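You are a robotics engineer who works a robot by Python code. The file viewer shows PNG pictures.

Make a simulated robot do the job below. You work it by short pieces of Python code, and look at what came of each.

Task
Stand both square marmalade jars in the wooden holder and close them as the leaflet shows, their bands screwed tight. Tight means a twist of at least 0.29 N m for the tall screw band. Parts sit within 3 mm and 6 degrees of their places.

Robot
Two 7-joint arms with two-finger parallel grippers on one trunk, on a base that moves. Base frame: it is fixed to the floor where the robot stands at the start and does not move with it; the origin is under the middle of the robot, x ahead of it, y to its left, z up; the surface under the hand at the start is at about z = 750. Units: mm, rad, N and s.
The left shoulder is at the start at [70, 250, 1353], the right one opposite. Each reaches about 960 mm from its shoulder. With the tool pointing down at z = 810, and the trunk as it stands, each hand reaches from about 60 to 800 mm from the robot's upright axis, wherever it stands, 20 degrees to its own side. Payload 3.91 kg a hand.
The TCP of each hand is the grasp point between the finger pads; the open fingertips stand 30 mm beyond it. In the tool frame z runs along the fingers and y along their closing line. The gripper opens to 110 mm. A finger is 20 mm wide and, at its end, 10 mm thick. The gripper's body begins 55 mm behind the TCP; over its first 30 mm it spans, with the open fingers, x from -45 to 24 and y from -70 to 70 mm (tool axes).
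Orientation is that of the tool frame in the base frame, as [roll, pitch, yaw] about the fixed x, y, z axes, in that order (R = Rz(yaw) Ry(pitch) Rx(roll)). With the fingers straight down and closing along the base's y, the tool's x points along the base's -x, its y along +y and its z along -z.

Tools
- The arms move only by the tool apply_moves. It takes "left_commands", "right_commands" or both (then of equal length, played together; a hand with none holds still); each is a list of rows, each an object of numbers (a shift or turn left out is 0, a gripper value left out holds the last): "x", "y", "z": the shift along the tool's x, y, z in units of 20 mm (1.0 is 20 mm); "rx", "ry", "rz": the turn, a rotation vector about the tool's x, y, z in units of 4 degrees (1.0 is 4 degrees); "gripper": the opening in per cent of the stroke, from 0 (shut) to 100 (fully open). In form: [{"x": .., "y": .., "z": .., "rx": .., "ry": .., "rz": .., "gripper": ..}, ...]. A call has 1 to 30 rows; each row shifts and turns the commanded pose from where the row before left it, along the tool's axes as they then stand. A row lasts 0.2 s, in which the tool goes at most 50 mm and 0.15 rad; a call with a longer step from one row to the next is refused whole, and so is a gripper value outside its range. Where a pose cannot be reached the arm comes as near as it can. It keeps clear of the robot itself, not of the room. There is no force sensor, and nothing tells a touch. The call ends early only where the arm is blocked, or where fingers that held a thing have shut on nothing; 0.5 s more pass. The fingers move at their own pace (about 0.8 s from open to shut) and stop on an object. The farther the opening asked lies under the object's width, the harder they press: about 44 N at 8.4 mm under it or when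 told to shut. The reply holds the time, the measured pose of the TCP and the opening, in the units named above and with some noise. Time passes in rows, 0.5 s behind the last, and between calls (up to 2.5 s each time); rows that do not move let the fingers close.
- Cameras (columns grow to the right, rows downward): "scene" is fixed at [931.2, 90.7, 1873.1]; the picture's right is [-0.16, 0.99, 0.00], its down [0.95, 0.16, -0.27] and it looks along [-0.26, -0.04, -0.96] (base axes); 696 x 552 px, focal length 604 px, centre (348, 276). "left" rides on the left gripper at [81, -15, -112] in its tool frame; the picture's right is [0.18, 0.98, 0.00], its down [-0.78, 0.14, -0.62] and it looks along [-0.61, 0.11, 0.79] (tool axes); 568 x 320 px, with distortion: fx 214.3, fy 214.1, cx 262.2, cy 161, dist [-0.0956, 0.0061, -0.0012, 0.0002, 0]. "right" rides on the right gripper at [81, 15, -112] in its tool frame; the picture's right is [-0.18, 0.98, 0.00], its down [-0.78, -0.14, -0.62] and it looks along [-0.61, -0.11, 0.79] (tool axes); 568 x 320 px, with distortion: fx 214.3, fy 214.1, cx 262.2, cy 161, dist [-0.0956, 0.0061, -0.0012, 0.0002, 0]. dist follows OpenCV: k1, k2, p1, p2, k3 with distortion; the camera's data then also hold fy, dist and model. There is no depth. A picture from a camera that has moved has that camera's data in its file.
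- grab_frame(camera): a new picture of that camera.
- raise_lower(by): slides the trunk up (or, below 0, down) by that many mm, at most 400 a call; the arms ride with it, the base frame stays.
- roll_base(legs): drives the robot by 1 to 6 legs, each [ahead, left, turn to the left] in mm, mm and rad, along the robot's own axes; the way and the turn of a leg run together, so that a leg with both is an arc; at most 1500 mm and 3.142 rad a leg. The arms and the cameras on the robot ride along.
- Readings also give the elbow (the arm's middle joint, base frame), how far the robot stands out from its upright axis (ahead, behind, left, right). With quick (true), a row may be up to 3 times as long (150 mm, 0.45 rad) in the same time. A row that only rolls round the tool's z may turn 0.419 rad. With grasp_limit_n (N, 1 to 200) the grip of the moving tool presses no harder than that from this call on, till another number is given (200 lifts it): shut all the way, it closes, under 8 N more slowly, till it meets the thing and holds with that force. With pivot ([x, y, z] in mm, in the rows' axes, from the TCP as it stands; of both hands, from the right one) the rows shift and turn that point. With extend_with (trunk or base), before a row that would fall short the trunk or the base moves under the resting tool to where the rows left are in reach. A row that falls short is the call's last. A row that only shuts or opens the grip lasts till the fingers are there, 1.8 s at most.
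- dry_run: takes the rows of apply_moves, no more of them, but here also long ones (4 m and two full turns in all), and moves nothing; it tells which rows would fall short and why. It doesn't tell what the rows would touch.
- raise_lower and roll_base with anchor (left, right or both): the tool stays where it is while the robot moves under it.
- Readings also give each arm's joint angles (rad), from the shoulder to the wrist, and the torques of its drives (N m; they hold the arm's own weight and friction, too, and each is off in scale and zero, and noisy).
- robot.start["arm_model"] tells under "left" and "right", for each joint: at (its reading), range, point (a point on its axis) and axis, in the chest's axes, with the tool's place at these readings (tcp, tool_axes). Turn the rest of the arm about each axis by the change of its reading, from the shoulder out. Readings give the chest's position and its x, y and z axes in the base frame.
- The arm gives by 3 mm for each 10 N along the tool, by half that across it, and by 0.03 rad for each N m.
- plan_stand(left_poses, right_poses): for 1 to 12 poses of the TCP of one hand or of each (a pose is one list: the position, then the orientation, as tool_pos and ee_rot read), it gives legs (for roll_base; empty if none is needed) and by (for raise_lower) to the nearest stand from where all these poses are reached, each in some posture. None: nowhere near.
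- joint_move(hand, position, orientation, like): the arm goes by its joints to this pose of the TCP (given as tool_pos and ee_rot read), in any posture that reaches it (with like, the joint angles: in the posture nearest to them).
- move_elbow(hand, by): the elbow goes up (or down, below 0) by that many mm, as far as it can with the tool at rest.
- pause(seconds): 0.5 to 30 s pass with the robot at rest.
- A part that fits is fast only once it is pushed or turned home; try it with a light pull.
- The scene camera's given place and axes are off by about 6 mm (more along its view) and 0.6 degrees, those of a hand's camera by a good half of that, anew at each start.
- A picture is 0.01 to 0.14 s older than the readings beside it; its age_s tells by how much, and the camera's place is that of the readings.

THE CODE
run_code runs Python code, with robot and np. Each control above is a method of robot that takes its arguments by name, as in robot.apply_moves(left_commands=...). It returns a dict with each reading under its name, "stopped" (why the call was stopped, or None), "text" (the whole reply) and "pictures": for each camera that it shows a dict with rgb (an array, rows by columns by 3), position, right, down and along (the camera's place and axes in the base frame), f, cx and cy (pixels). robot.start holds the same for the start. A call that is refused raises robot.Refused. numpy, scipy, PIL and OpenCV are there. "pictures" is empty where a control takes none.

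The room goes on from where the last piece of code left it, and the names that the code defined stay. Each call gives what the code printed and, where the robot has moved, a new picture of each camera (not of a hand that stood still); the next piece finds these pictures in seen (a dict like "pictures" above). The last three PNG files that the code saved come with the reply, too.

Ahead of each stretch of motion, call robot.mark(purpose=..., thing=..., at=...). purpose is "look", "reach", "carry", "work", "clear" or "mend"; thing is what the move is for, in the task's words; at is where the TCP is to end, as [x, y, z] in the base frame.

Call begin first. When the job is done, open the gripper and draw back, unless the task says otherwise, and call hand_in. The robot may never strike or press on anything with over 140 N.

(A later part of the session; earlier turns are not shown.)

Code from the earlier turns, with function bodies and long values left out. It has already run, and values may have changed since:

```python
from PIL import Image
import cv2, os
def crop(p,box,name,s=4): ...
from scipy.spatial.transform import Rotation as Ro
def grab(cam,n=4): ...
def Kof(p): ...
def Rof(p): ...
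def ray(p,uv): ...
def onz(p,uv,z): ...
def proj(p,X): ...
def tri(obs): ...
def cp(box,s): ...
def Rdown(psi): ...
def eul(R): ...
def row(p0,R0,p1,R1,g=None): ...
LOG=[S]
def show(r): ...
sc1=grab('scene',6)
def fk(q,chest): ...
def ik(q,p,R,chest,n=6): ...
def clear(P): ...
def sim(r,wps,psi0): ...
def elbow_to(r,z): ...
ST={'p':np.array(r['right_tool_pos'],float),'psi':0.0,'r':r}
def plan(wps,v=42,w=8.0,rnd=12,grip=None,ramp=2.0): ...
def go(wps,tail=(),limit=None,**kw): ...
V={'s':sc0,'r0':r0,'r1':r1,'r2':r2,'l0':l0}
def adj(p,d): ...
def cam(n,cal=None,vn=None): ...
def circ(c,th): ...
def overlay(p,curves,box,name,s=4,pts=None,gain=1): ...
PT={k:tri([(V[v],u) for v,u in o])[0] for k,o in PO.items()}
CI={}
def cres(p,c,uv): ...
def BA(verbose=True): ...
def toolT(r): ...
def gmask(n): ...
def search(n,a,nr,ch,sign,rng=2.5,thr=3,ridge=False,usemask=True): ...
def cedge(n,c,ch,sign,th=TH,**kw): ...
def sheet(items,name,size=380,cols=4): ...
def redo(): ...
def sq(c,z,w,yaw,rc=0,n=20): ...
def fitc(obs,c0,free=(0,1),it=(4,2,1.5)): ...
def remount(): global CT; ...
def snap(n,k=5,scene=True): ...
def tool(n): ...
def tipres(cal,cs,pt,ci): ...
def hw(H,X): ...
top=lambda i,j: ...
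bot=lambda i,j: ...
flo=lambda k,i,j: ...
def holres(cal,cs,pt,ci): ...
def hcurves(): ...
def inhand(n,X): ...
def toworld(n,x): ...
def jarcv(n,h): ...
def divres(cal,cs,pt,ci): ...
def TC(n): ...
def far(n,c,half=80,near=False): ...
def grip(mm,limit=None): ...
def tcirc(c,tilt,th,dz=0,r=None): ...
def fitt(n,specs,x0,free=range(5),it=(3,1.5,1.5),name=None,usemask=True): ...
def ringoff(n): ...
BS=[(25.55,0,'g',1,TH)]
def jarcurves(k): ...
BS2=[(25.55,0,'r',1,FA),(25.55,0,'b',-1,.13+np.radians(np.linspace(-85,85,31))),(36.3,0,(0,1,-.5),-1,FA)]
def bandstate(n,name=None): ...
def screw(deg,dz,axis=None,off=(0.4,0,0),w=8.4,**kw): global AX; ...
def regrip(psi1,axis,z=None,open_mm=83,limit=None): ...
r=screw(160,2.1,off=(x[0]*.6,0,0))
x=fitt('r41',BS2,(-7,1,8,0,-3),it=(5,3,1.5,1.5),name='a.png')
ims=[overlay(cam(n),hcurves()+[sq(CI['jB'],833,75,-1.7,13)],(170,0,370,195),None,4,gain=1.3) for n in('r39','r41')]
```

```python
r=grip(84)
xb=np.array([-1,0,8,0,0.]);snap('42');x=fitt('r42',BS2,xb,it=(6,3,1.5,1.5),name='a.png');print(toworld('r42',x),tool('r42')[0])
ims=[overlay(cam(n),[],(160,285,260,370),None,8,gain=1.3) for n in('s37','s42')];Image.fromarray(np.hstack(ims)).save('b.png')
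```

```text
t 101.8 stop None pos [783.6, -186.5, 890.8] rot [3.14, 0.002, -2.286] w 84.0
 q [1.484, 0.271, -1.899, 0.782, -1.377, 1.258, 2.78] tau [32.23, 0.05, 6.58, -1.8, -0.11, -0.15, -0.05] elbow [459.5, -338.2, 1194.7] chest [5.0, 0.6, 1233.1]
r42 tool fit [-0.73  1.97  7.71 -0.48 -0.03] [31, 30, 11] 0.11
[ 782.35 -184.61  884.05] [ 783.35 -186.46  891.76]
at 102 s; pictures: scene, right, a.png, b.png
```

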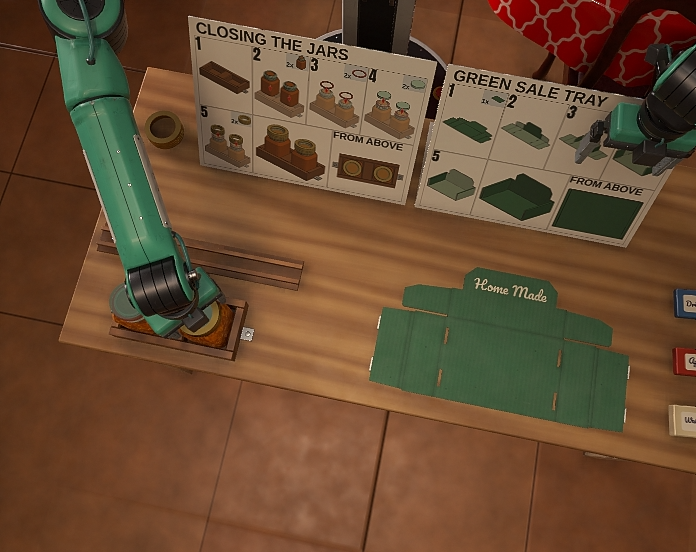

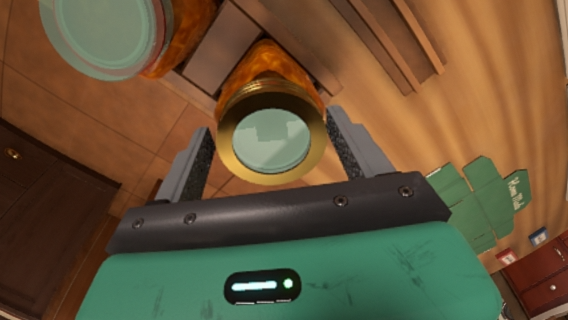

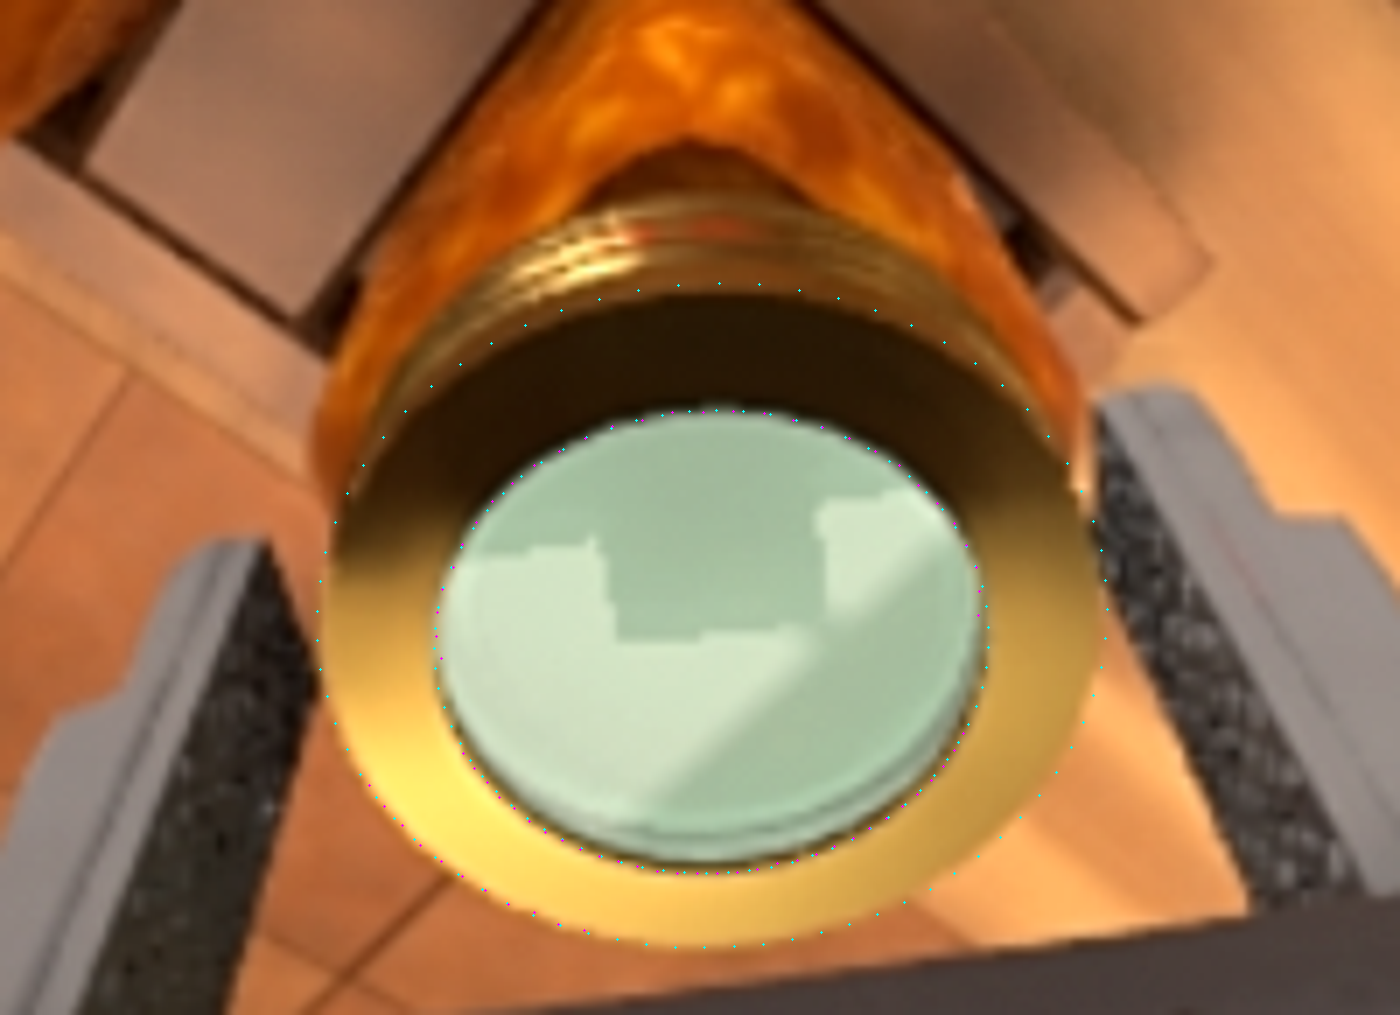

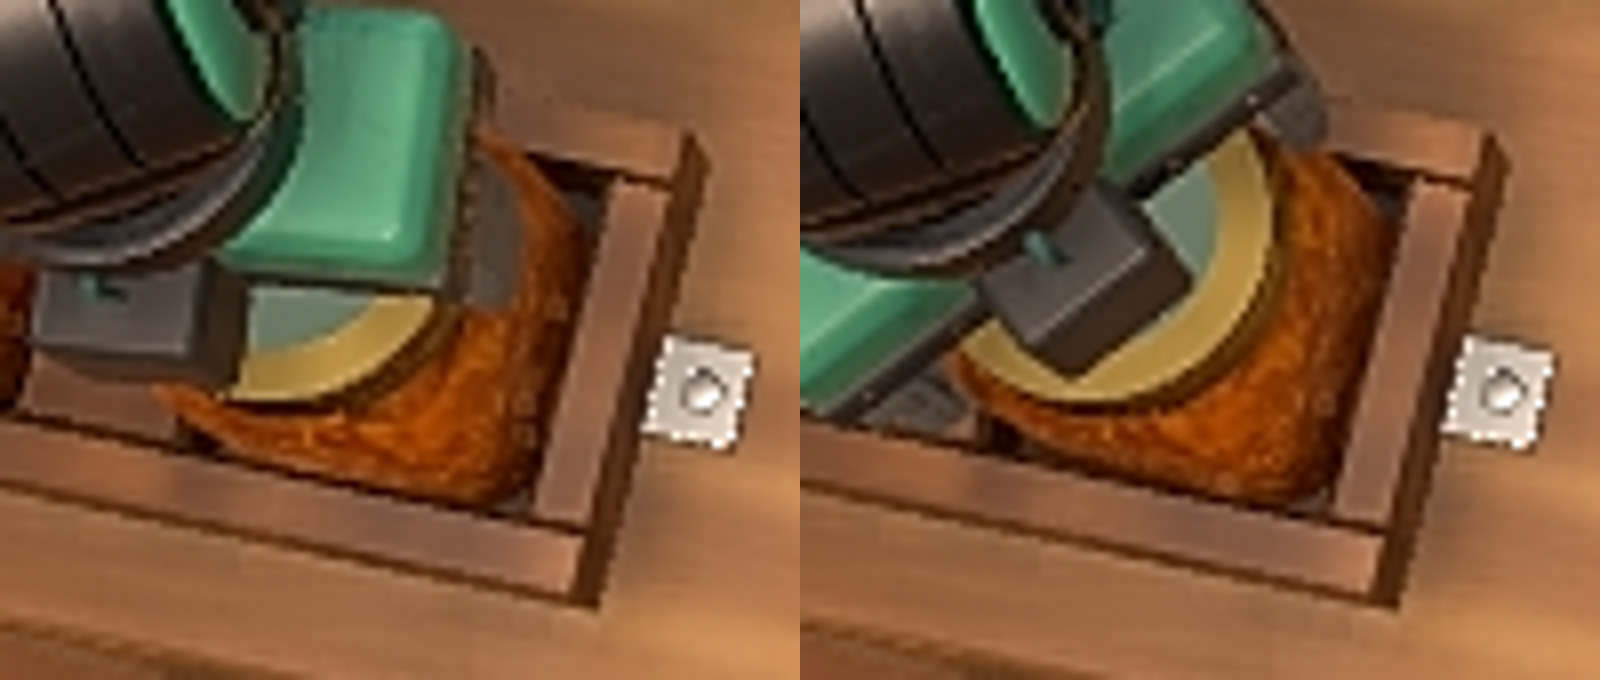

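```python
ims=[overlay(cam(n),[],(230,60,310,105),None,10,gain=1.2) for n in('r39','r40','r41','r42')];Image.fromarray(np.vstack([np.hstack(ims[:2]),np.hstack(ims[2:])])).save('a.png')
print(V['r42']['rgb'][79:87,272]);print(V['r42']['rgb'][55:60,272])
```

```text
[[ 93  55  21]
 [ 93  48  14]
 [105  48  16]
 [111  48  16]
 [107  49  16]
 [ 93  48  15]
 [ 83  47  15]
 [ 84  50  17]]
[[177  85   5]
 [168  75   0]
 [163  71   0]
 [161  68   0]
 [159  66   0]]
at 102 s; pictures: a.png
```

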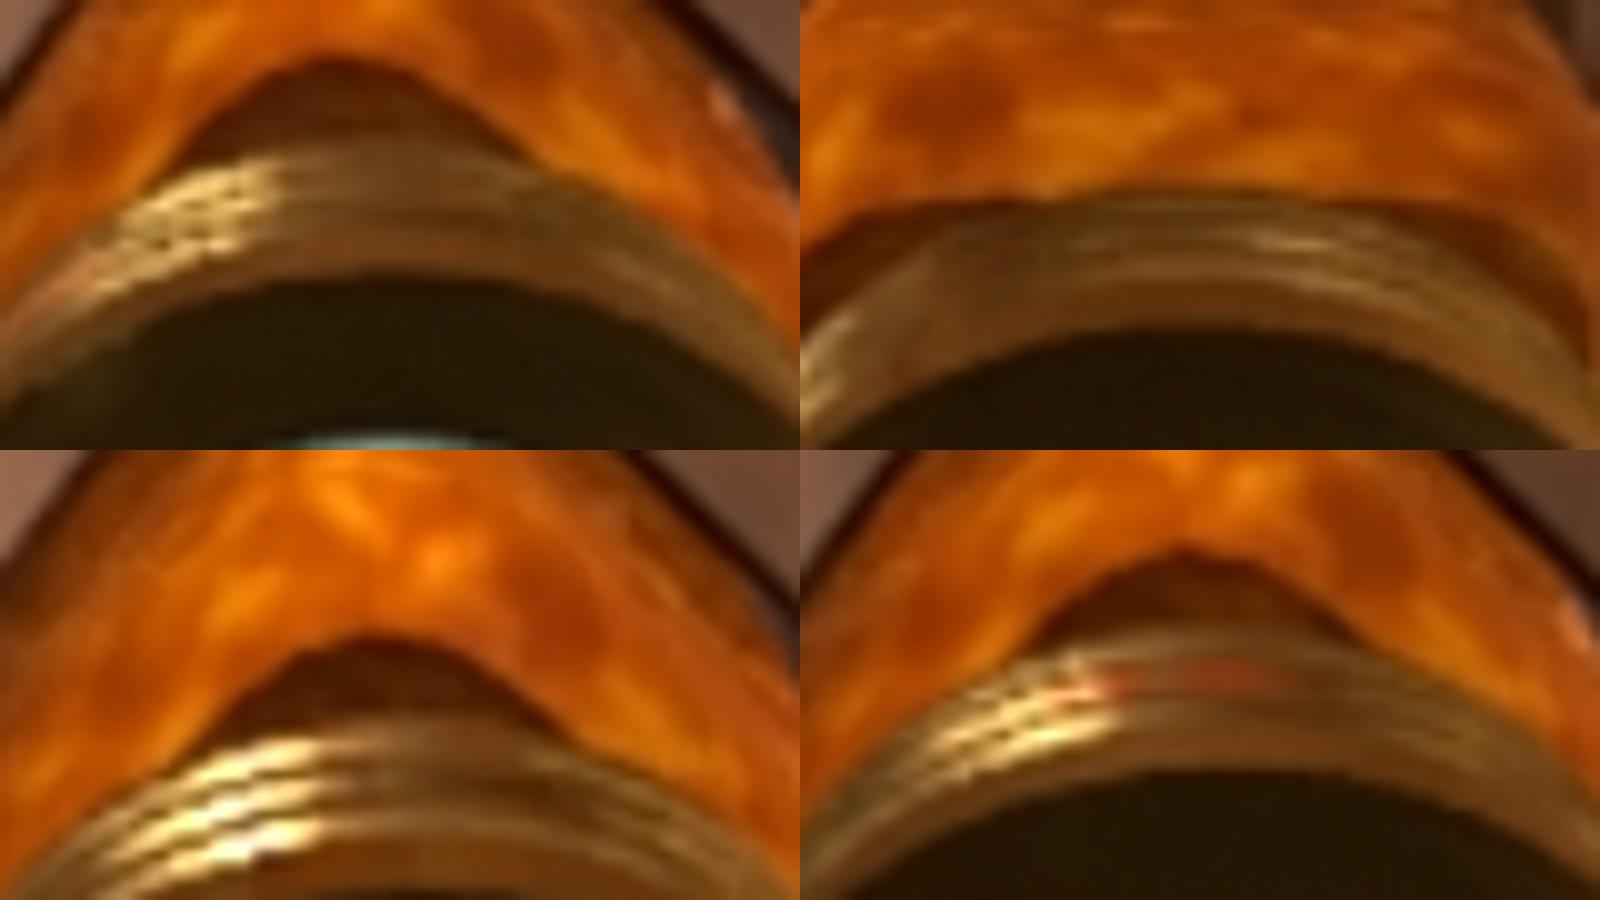

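```python
def regrip(psi1,axis,z=None,open_mm=84,limit=None,opened=False):
    p,a=ST['p'].copy(),ST['psi'];rows=[] if opened else [{'gripper':open_mm/1.1}]
    D=psi1-a-8;n=int(np.ceil(D/23.5));rows+=[{'rz':float(-D/n/4)}]*n
    p1=np.r_[axis,p[2] if z is None else z];rows+=[row(p,Rdown(psi1-8),p1,Rdown(psi1)),{'x':0.0},{'gripper':0}]
    r=robot.apply_moves(right_commands=rows,**({} if limit is None else {'grasp_limit_n':limit}));ST.update(p=p1,psi=psi1,r=r);LOG.append(r);show(r)
    if r['stopped'] or 'short' in r['text']: print(r['text'])
    return r
def bandstate(n,name=None):
    global xb
    snap(n,k=3,scene=False);n='r'+n
    x=fitt(n,BS2,xb,free=(0,1,2),name=name,it=(5,3,1.5,1.5));w=toworld(n,x);xb=x
    print('band top',w,'tool',tool(n)[0],'tool-cmd',tool(n)[0]-ST['p'],'lag',np.round(np.degrees(Ro.from_matrix(tool(n)[1].T@Rdown(ST['psi'])).as_rotvec()),2));return x,w
print('j7 zero',np.mean([q['right_joint torques'][6] for q in LOG[:30]]),np.std([q['right_joint torques'][6] for q in LOG[:30]]))
robot.mark(purpose='work',thing='first screw band',at=[783.5,-185,890])
r=regrip(9.,(783.9,-184.7),z=895,limit=16,opened=True)
xb=np.array([0,0,9,0,0.]);x,w=bandstate('43','b.png')
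assert not r['stopped'] and 70<r['right_gripper_width']<74 and abs(x[:2]).max()<2
def screw(deg,dz,axis=None,off=(0,0,0),w=8.4,push=0,**kw):
    global AX
    if axis is not None: AX=np.array(axis,float)
    n=int(np.ceil(abs(deg)/w));p,a=ST['p'].copy(),ST['psi'];z0,a0=p[2],a;rows=[]
    for i in range(1,n+1):
        a1=a0-deg*i/n;p1=np.r_[AX[:2],z0-dz*i/n-push*min(1,i/min(2,n))]-Rdown(a1)@np.array(off,float)
        rows.append(row(p,Rdown(a),p1,Rdown(a1)));p,a=p1,a1
    r=robot.apply_moves(right_commands=rows,**kw);ST.update(p=p,psi=a,r=r);LOG.append(r);print(n,'rows; cmd',p,round(a,1));show(r)
    if r['stopped'] or 'short' in r['text']: print(r['text'])
    return r
r=screw(67,.8,axis=(783.9,-184.7),push=2)
x,w=bandstate('44','a.png')
```

```text
j7 zero -0.0029999999999999996 0.04590933093246586
t 106.6 stop None pos [783.4, -184.5, 893.7] rot [-3.141, -0.002, -2.979] w 72.4
 q [1.431, 0.283, -1.744, 0.784, -1.515, 1.326, -2.798] tau [30.87, 1.05, 6.88, -1.35, 0.01, 0.41, -0.06] elbow [455.0, -343.0, 1173.7] chest [4.6, 2.4, 1232.5]
r43 tool fit [0.32 0.07 9.44 0.   0.  ] [31, 28, 19] 0.1
band top [ 782.48 -184.49  884.15] tool [ 782.83 -184.5   893.59] tool-cmd [-1.07  0.2  -1.41] lag [-0.   -0.13  0.31]
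8 rows; cmd [ 783.9 -184.7  892.2] -58.0
t 108.8 stop None pos [783.0, -185.7, 891.7] rot [3.139, -0.002, 2.146] w 71.7
 q [1.442, 0.281, -1.782, 0.782, -1.482, 1.302, -1.642] tau [29.56, 2.25, 5.71, -3.22, -0.14, 0.76, 0.58] elbow [456.2, -341.5, 1176.1] chest [4.5, 2.6, 1232.5]
r44 tool fit [0.64 0.08 6.55 0.   0.  ] [31, 27, 14] 0.11
band top [ 782.97 -185.35  885.2 ] tool [ 783.25 -185.94  891.75] tool-cmd [-0.65 -1.24 -0.45] lag [ 0.1  -0.09  0.95]
at 109 s; pictures: scene, right, b.png, a.png
```

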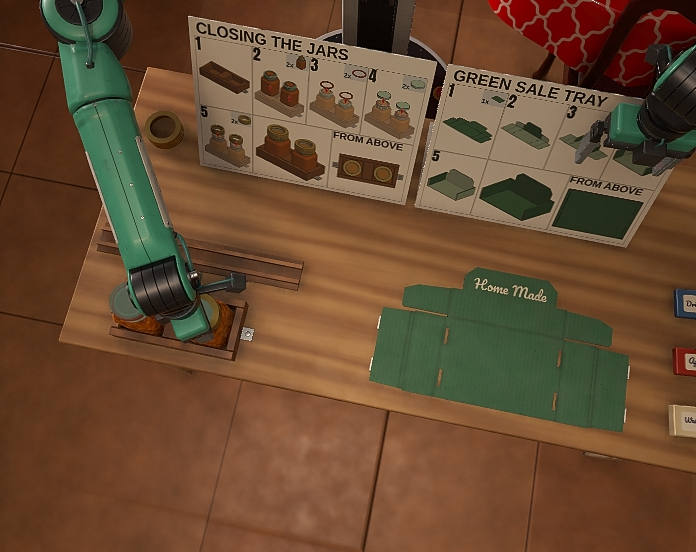

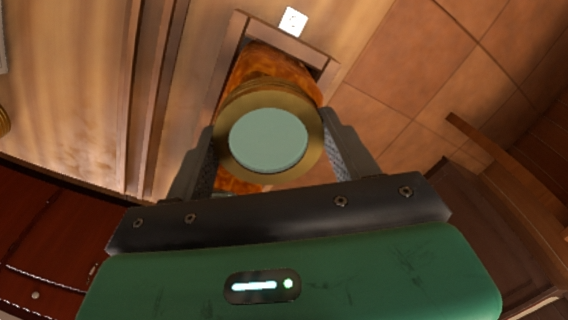

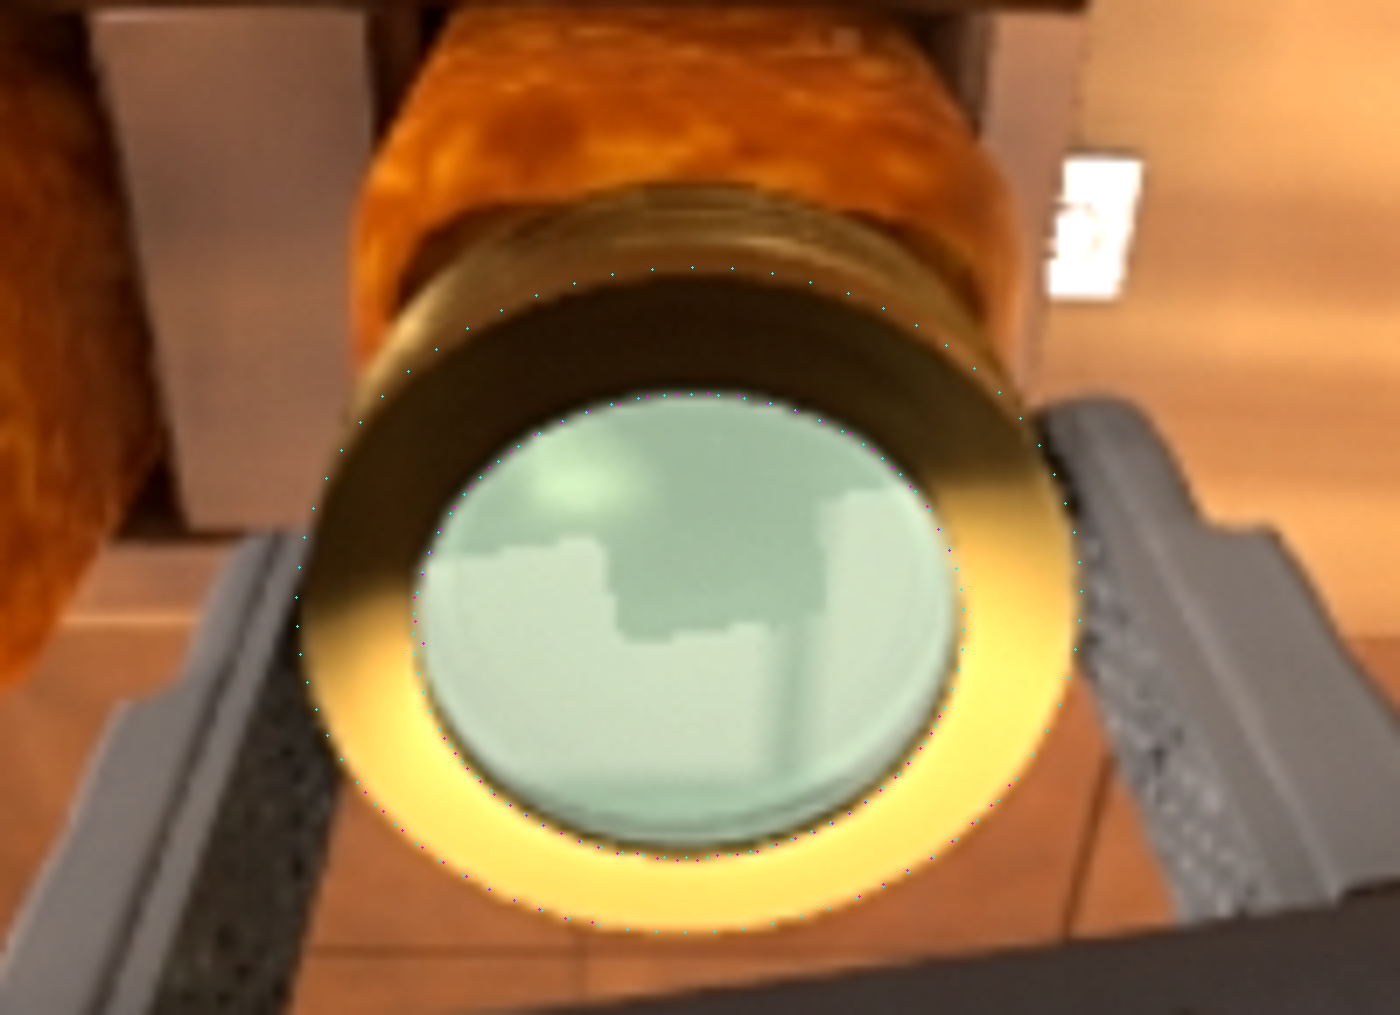

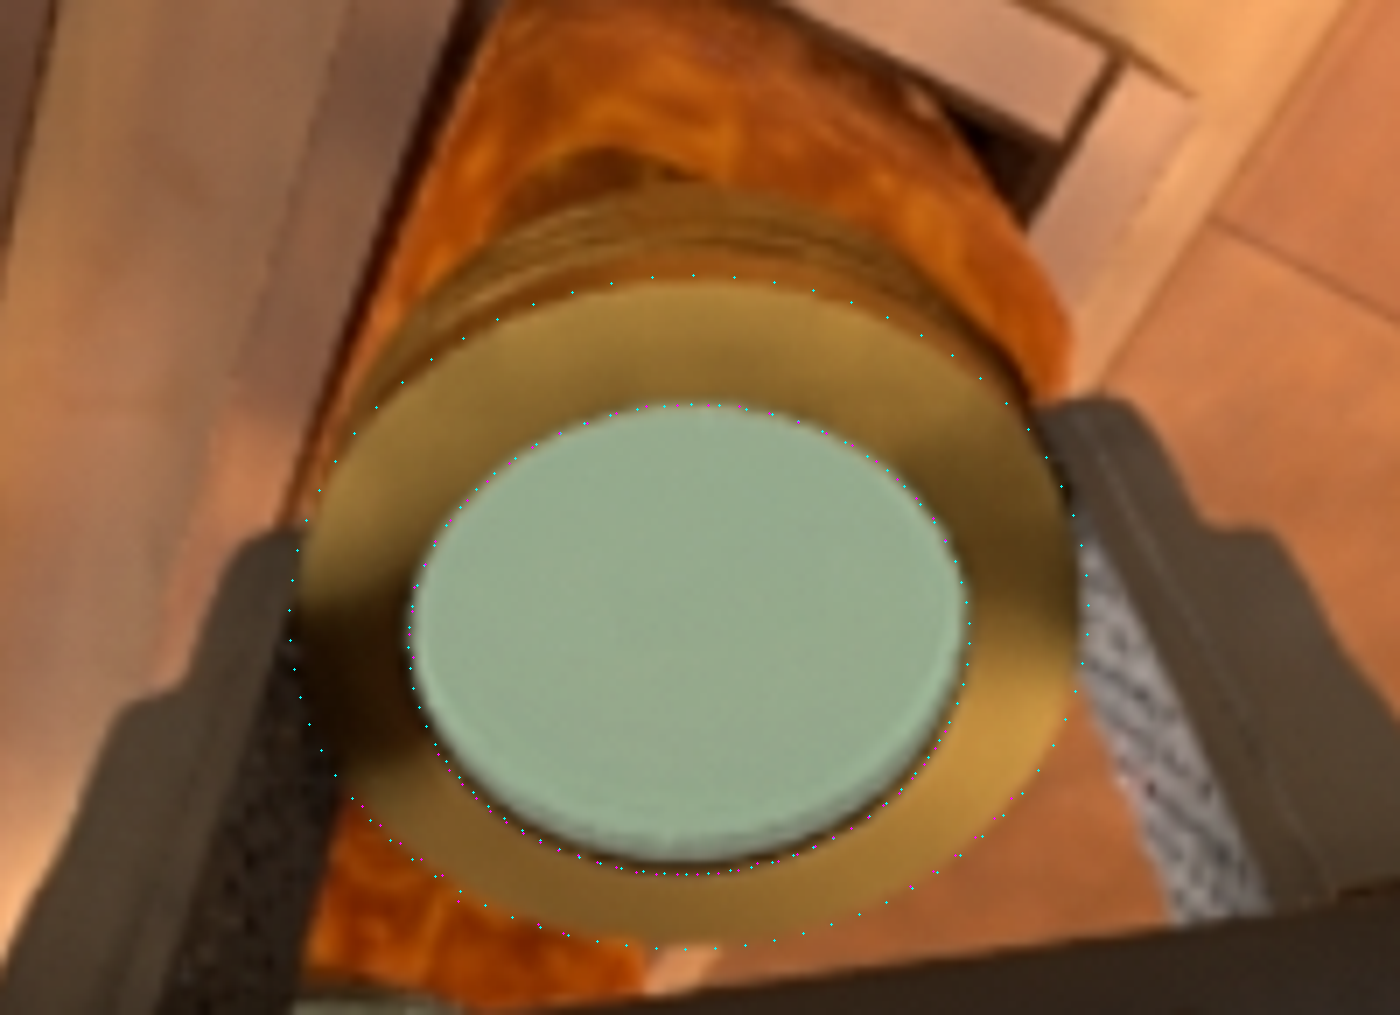

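```python
Pn=np.array([PT[k] for k in('leaf bl','arrow1','arrow2','pic c')]);e1=np.array([np.sin(np.radians(1.75)),np.cos(np.radians(1.75)),0])
d=Pn[1]-Pn[0];e2=d-e1*(d@e1);e2/=np.linalg.norm(e2);print(e2,(Pn-Pn[0])@np.cross(e1,e2))
def rect(n,u0=105,u1=270,v0=5,v1=140,s=6):
    U,Vv=np.meshgrid(np.arange(u0,u1,1/s),np.arange(v1,v0,-1/s));X=Pn[0]+U[...,None]*e1+Vv[...,None]*e2
    m=proj(cam(n),X).reshape(*U.shape,2).astype(np.float32);return np.clip(cv2.remap(V[n]['rgb'],m[...,0],m[...,1],cv2.INTER_CUBIC)*1.6,0,255).astype(np.uint8)
Image.fromarray(np.hstack([rect('r3'),rect('r4')])).save('a.png')
Image.fromarray(np.hstack([rect('s'),rect('r29')])).save('b.png')
```

```text
[-0.5   0.02  0.87] [ 0.   -0.   -0.01  0.98]
at 109 s; pictures: a.png, b.png
```

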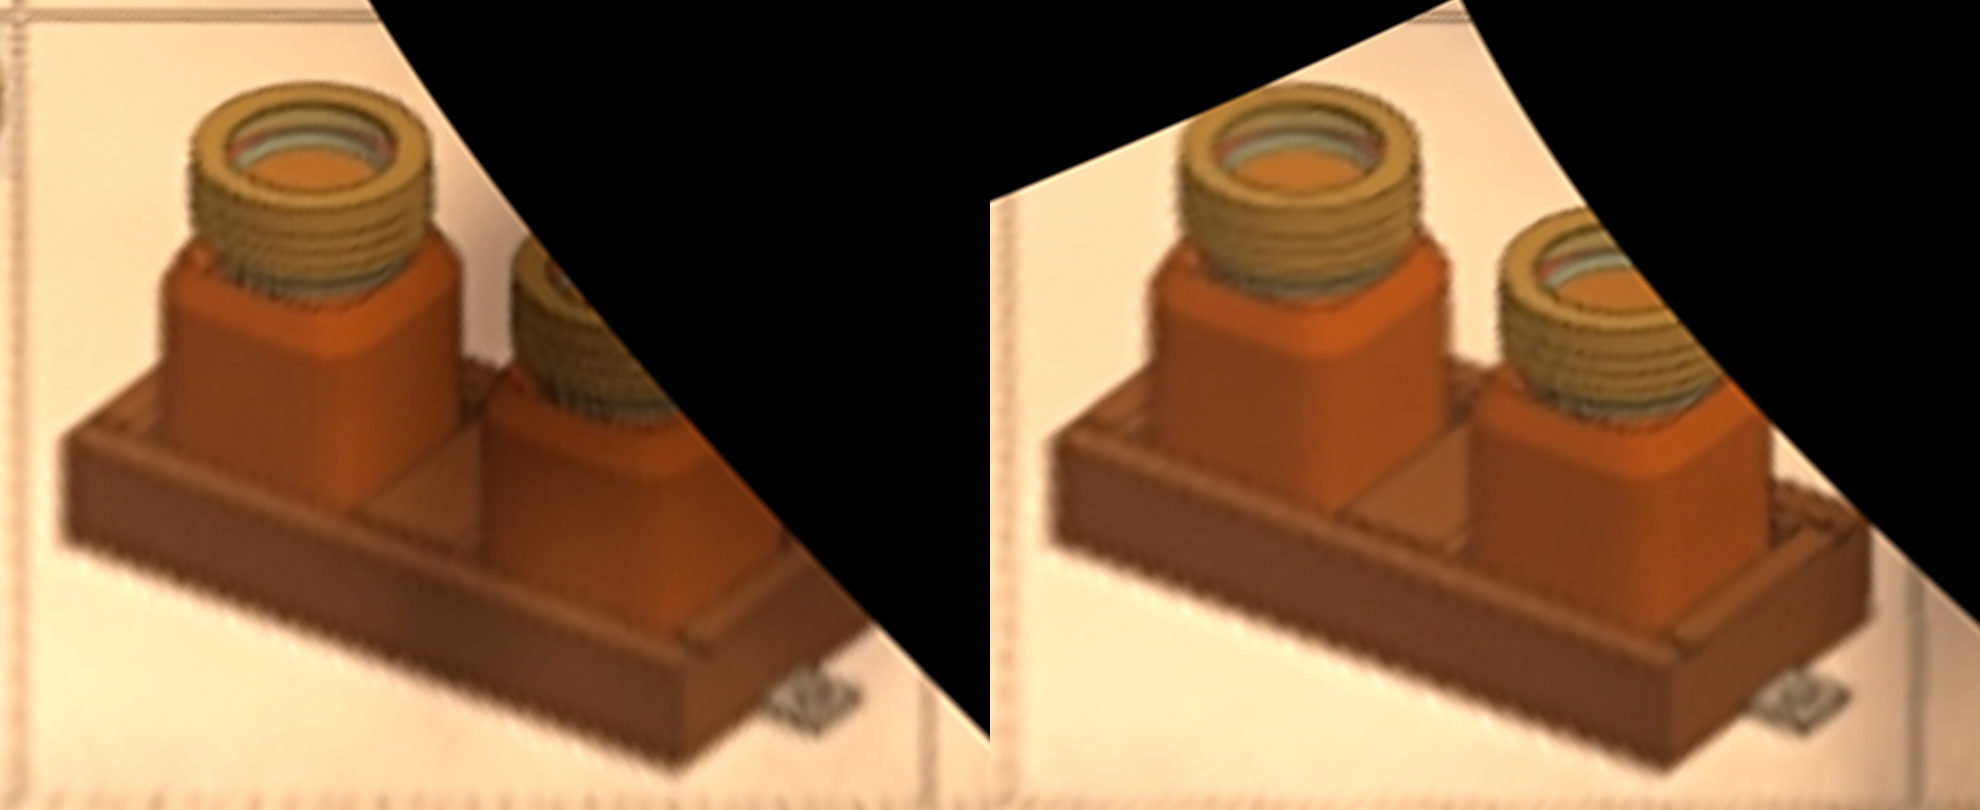

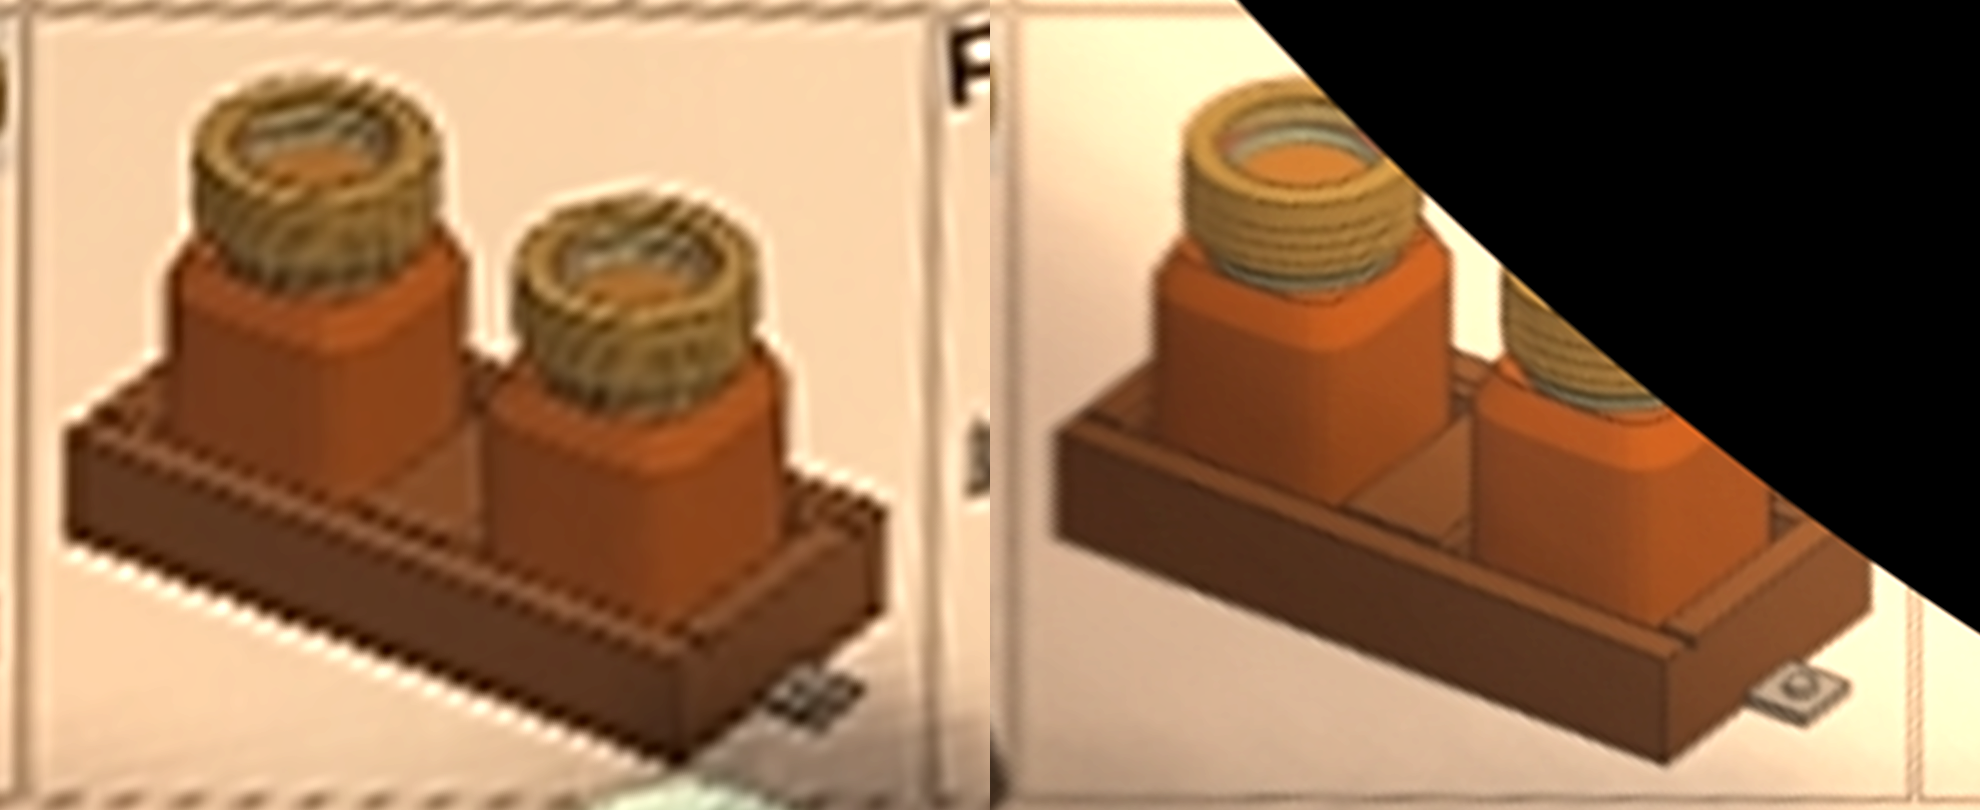

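```python
robot.mark(purpose='clear',thing='first screw band',at=list(ST['p']))
r=grip(88)
x,w=bandstate('45','c.png')
b=CI['b2'];p0=ST['p'].copy();print(fitc([('s42','g',1,{})],b)[0])
W=[((p0[0],p0[1],932),-58),((470,-366,922),0),((b[0]+1,b[1]-1,885),0),((b[0]+1,b[1]-.5,850),0)]
sim(r,W+[((b[0],b[1],786),0)],-58)
print(robot.dry_run(right_commands=plan(W,v=42,rnd=8)[0]+[{'z':3.2}])['text'])
p,R=tool('r1');body=np.array([[x,y,z] for x in np.linspace(-24,24,5) for y in(-70,70) for z in(-55,-80,-105)])@R.T+p
V['s1']=sc1;overlay(cam('s1'),[body,Pn[0]+np.linspace(0,297,60)[:,None]*e2],(70,0,230,180),'a.png',6)
```

```text
t 109.7 stop None pos [782.5, -184.6, 890.5] rot [3.14, 0.001, 2.127] w 87.6
 q [1.442, 0.281, -1.784, 0.784, -1.482, 1.304, -1.623] tau [31.91, -1.05, 7.7, -1.45, 0.1, -0.01, -0.01] elbow [456.2, -341.5, 1176.1] chest [4.4, 2.2, 1232.5]
r45 tool fit [1.25 1.16 6.4  0.   0.  ] [31, 31, 17] 0.2
band top [ 783.07 -183.31  884.14] tool [ 782.73 -184.98  890.53] tool-cmd [-1.17 -0.28 -1.67] lag [ 0.08  0.02 -0.08]
fit [ 406.18 -370.84  774.11   25.61] n [72] med res 0.1
[ 406.18 -370.84  774.11   25.61]
(np.float64(783.9), np.float64(-184.7), 932) -58 [ 1.49  0.29 -1.77  0.8  -1.47  1.36 -1.62] [ 458. -344. 1199.] [175. 228.]
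(470, -366, 922) 0 [ 1.58  1.22 -1.93  2.05 -1.73  1.26 -2.29] [ 224. -618. 1228.] [194. 207.]
(np.float64(407.09734952282173), np.float64(-371.82739993626274), 885) 0 [ 1.51  1.32 -2.    2.18 -1.87  1.19 -2.22] [ 185. -632. 1218.] [282. 148.]
(np.float64(407.09734952282173), np.float64(-371.32739993626274), 850) 0 [ 1.45  1.29 -2.03  2.14 -1.93  1.12 -2.2 ] [ 199. -627. 1209.] [283. 133.]
(np.float64(406.09734952282173), np.float64(-370.82739993626274), 786) 0 [ 1.34  1.2  -2.07  2.03 -2.03  0.99 -2.15] [ 224. -615. 1187.] [272. 108.]
every row is in reach
at 110 s; pictures: scene, right, c.png, a.png
```

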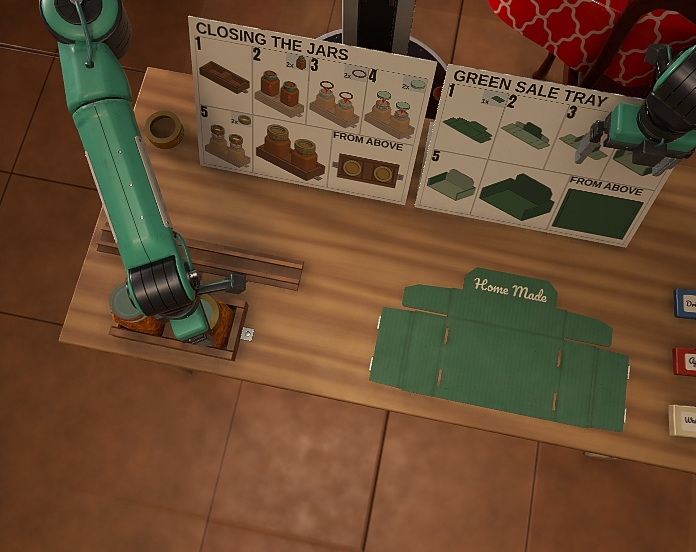

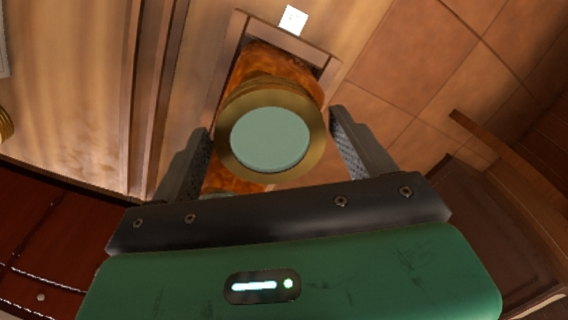

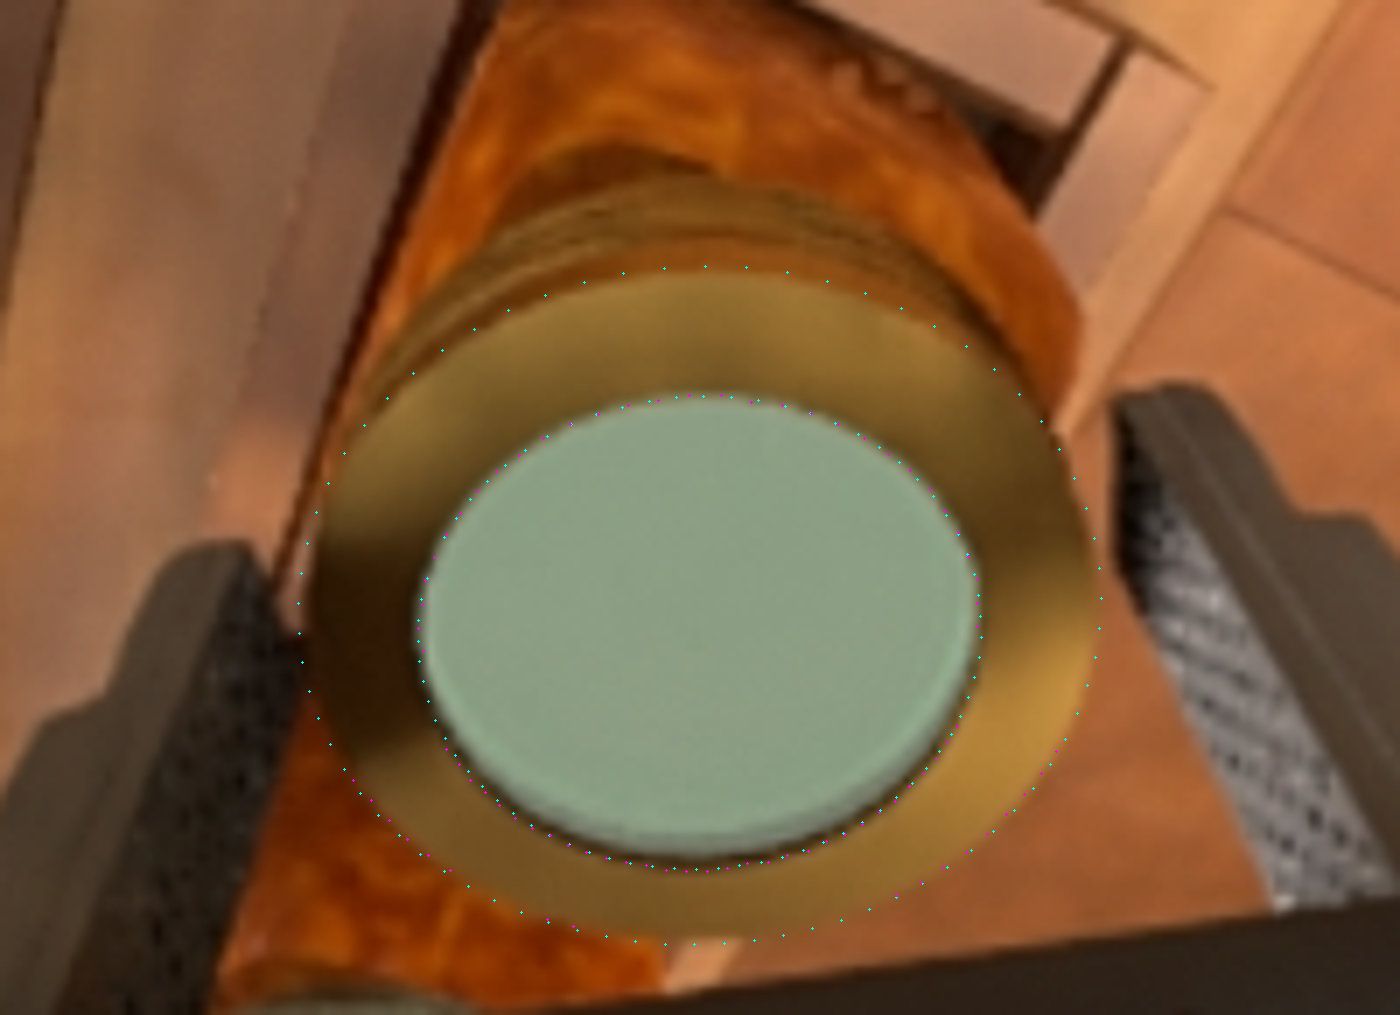

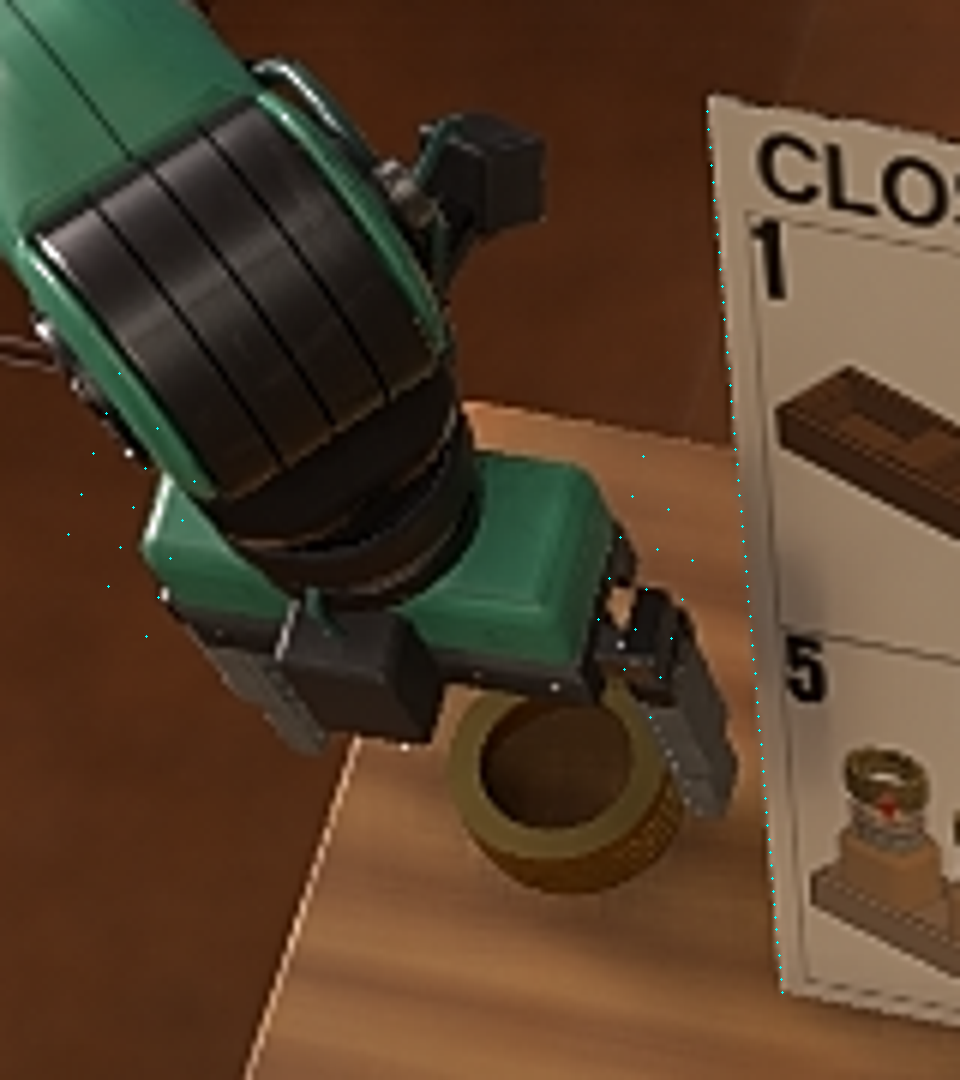

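```python
robot.mark(purpose='reach',thing='second screw band',at=[b[0],b[1],787])
W[-1]=((b[0]+1,b[1],814),0)
r=go(W,v=42,rnd=8)
snap('46')
x=fitt('r46',BS,np.r_[inhand('r46',b),0,0],free=(0,1,2),name='a.png');print(tool('r46')[0],inhand('r46',b))
crop(V['s46'],(95,265,265,370),'b.png',8)
```

```text
15 rows; cmd [ 407.1  -370.83  814.  ] 0.0
t 113.8 stop None pos [406.9, -371.0, 811.2] rot [3.141, -0.002, 3.141] w 87.6
 q [1.389, 1.241, -2.059, 2.084, -1.991, 1.042, -2.166] tau [13.94, 1.99, 8.08, 1.71, 0.04, 0.06, -0.05] elbow [211.3, -621.1, 1198.9] chest [2.6, -0.1, 1233.2]
r46 tool fit [ 0.53  1.07 37.59  0.    0.  ] [69] 0.1
[ 406.35 -371.6   811.99] [ 0.18  0.75 37.89]
at 114 s; pictures: scene, right, a.png, b.png
```

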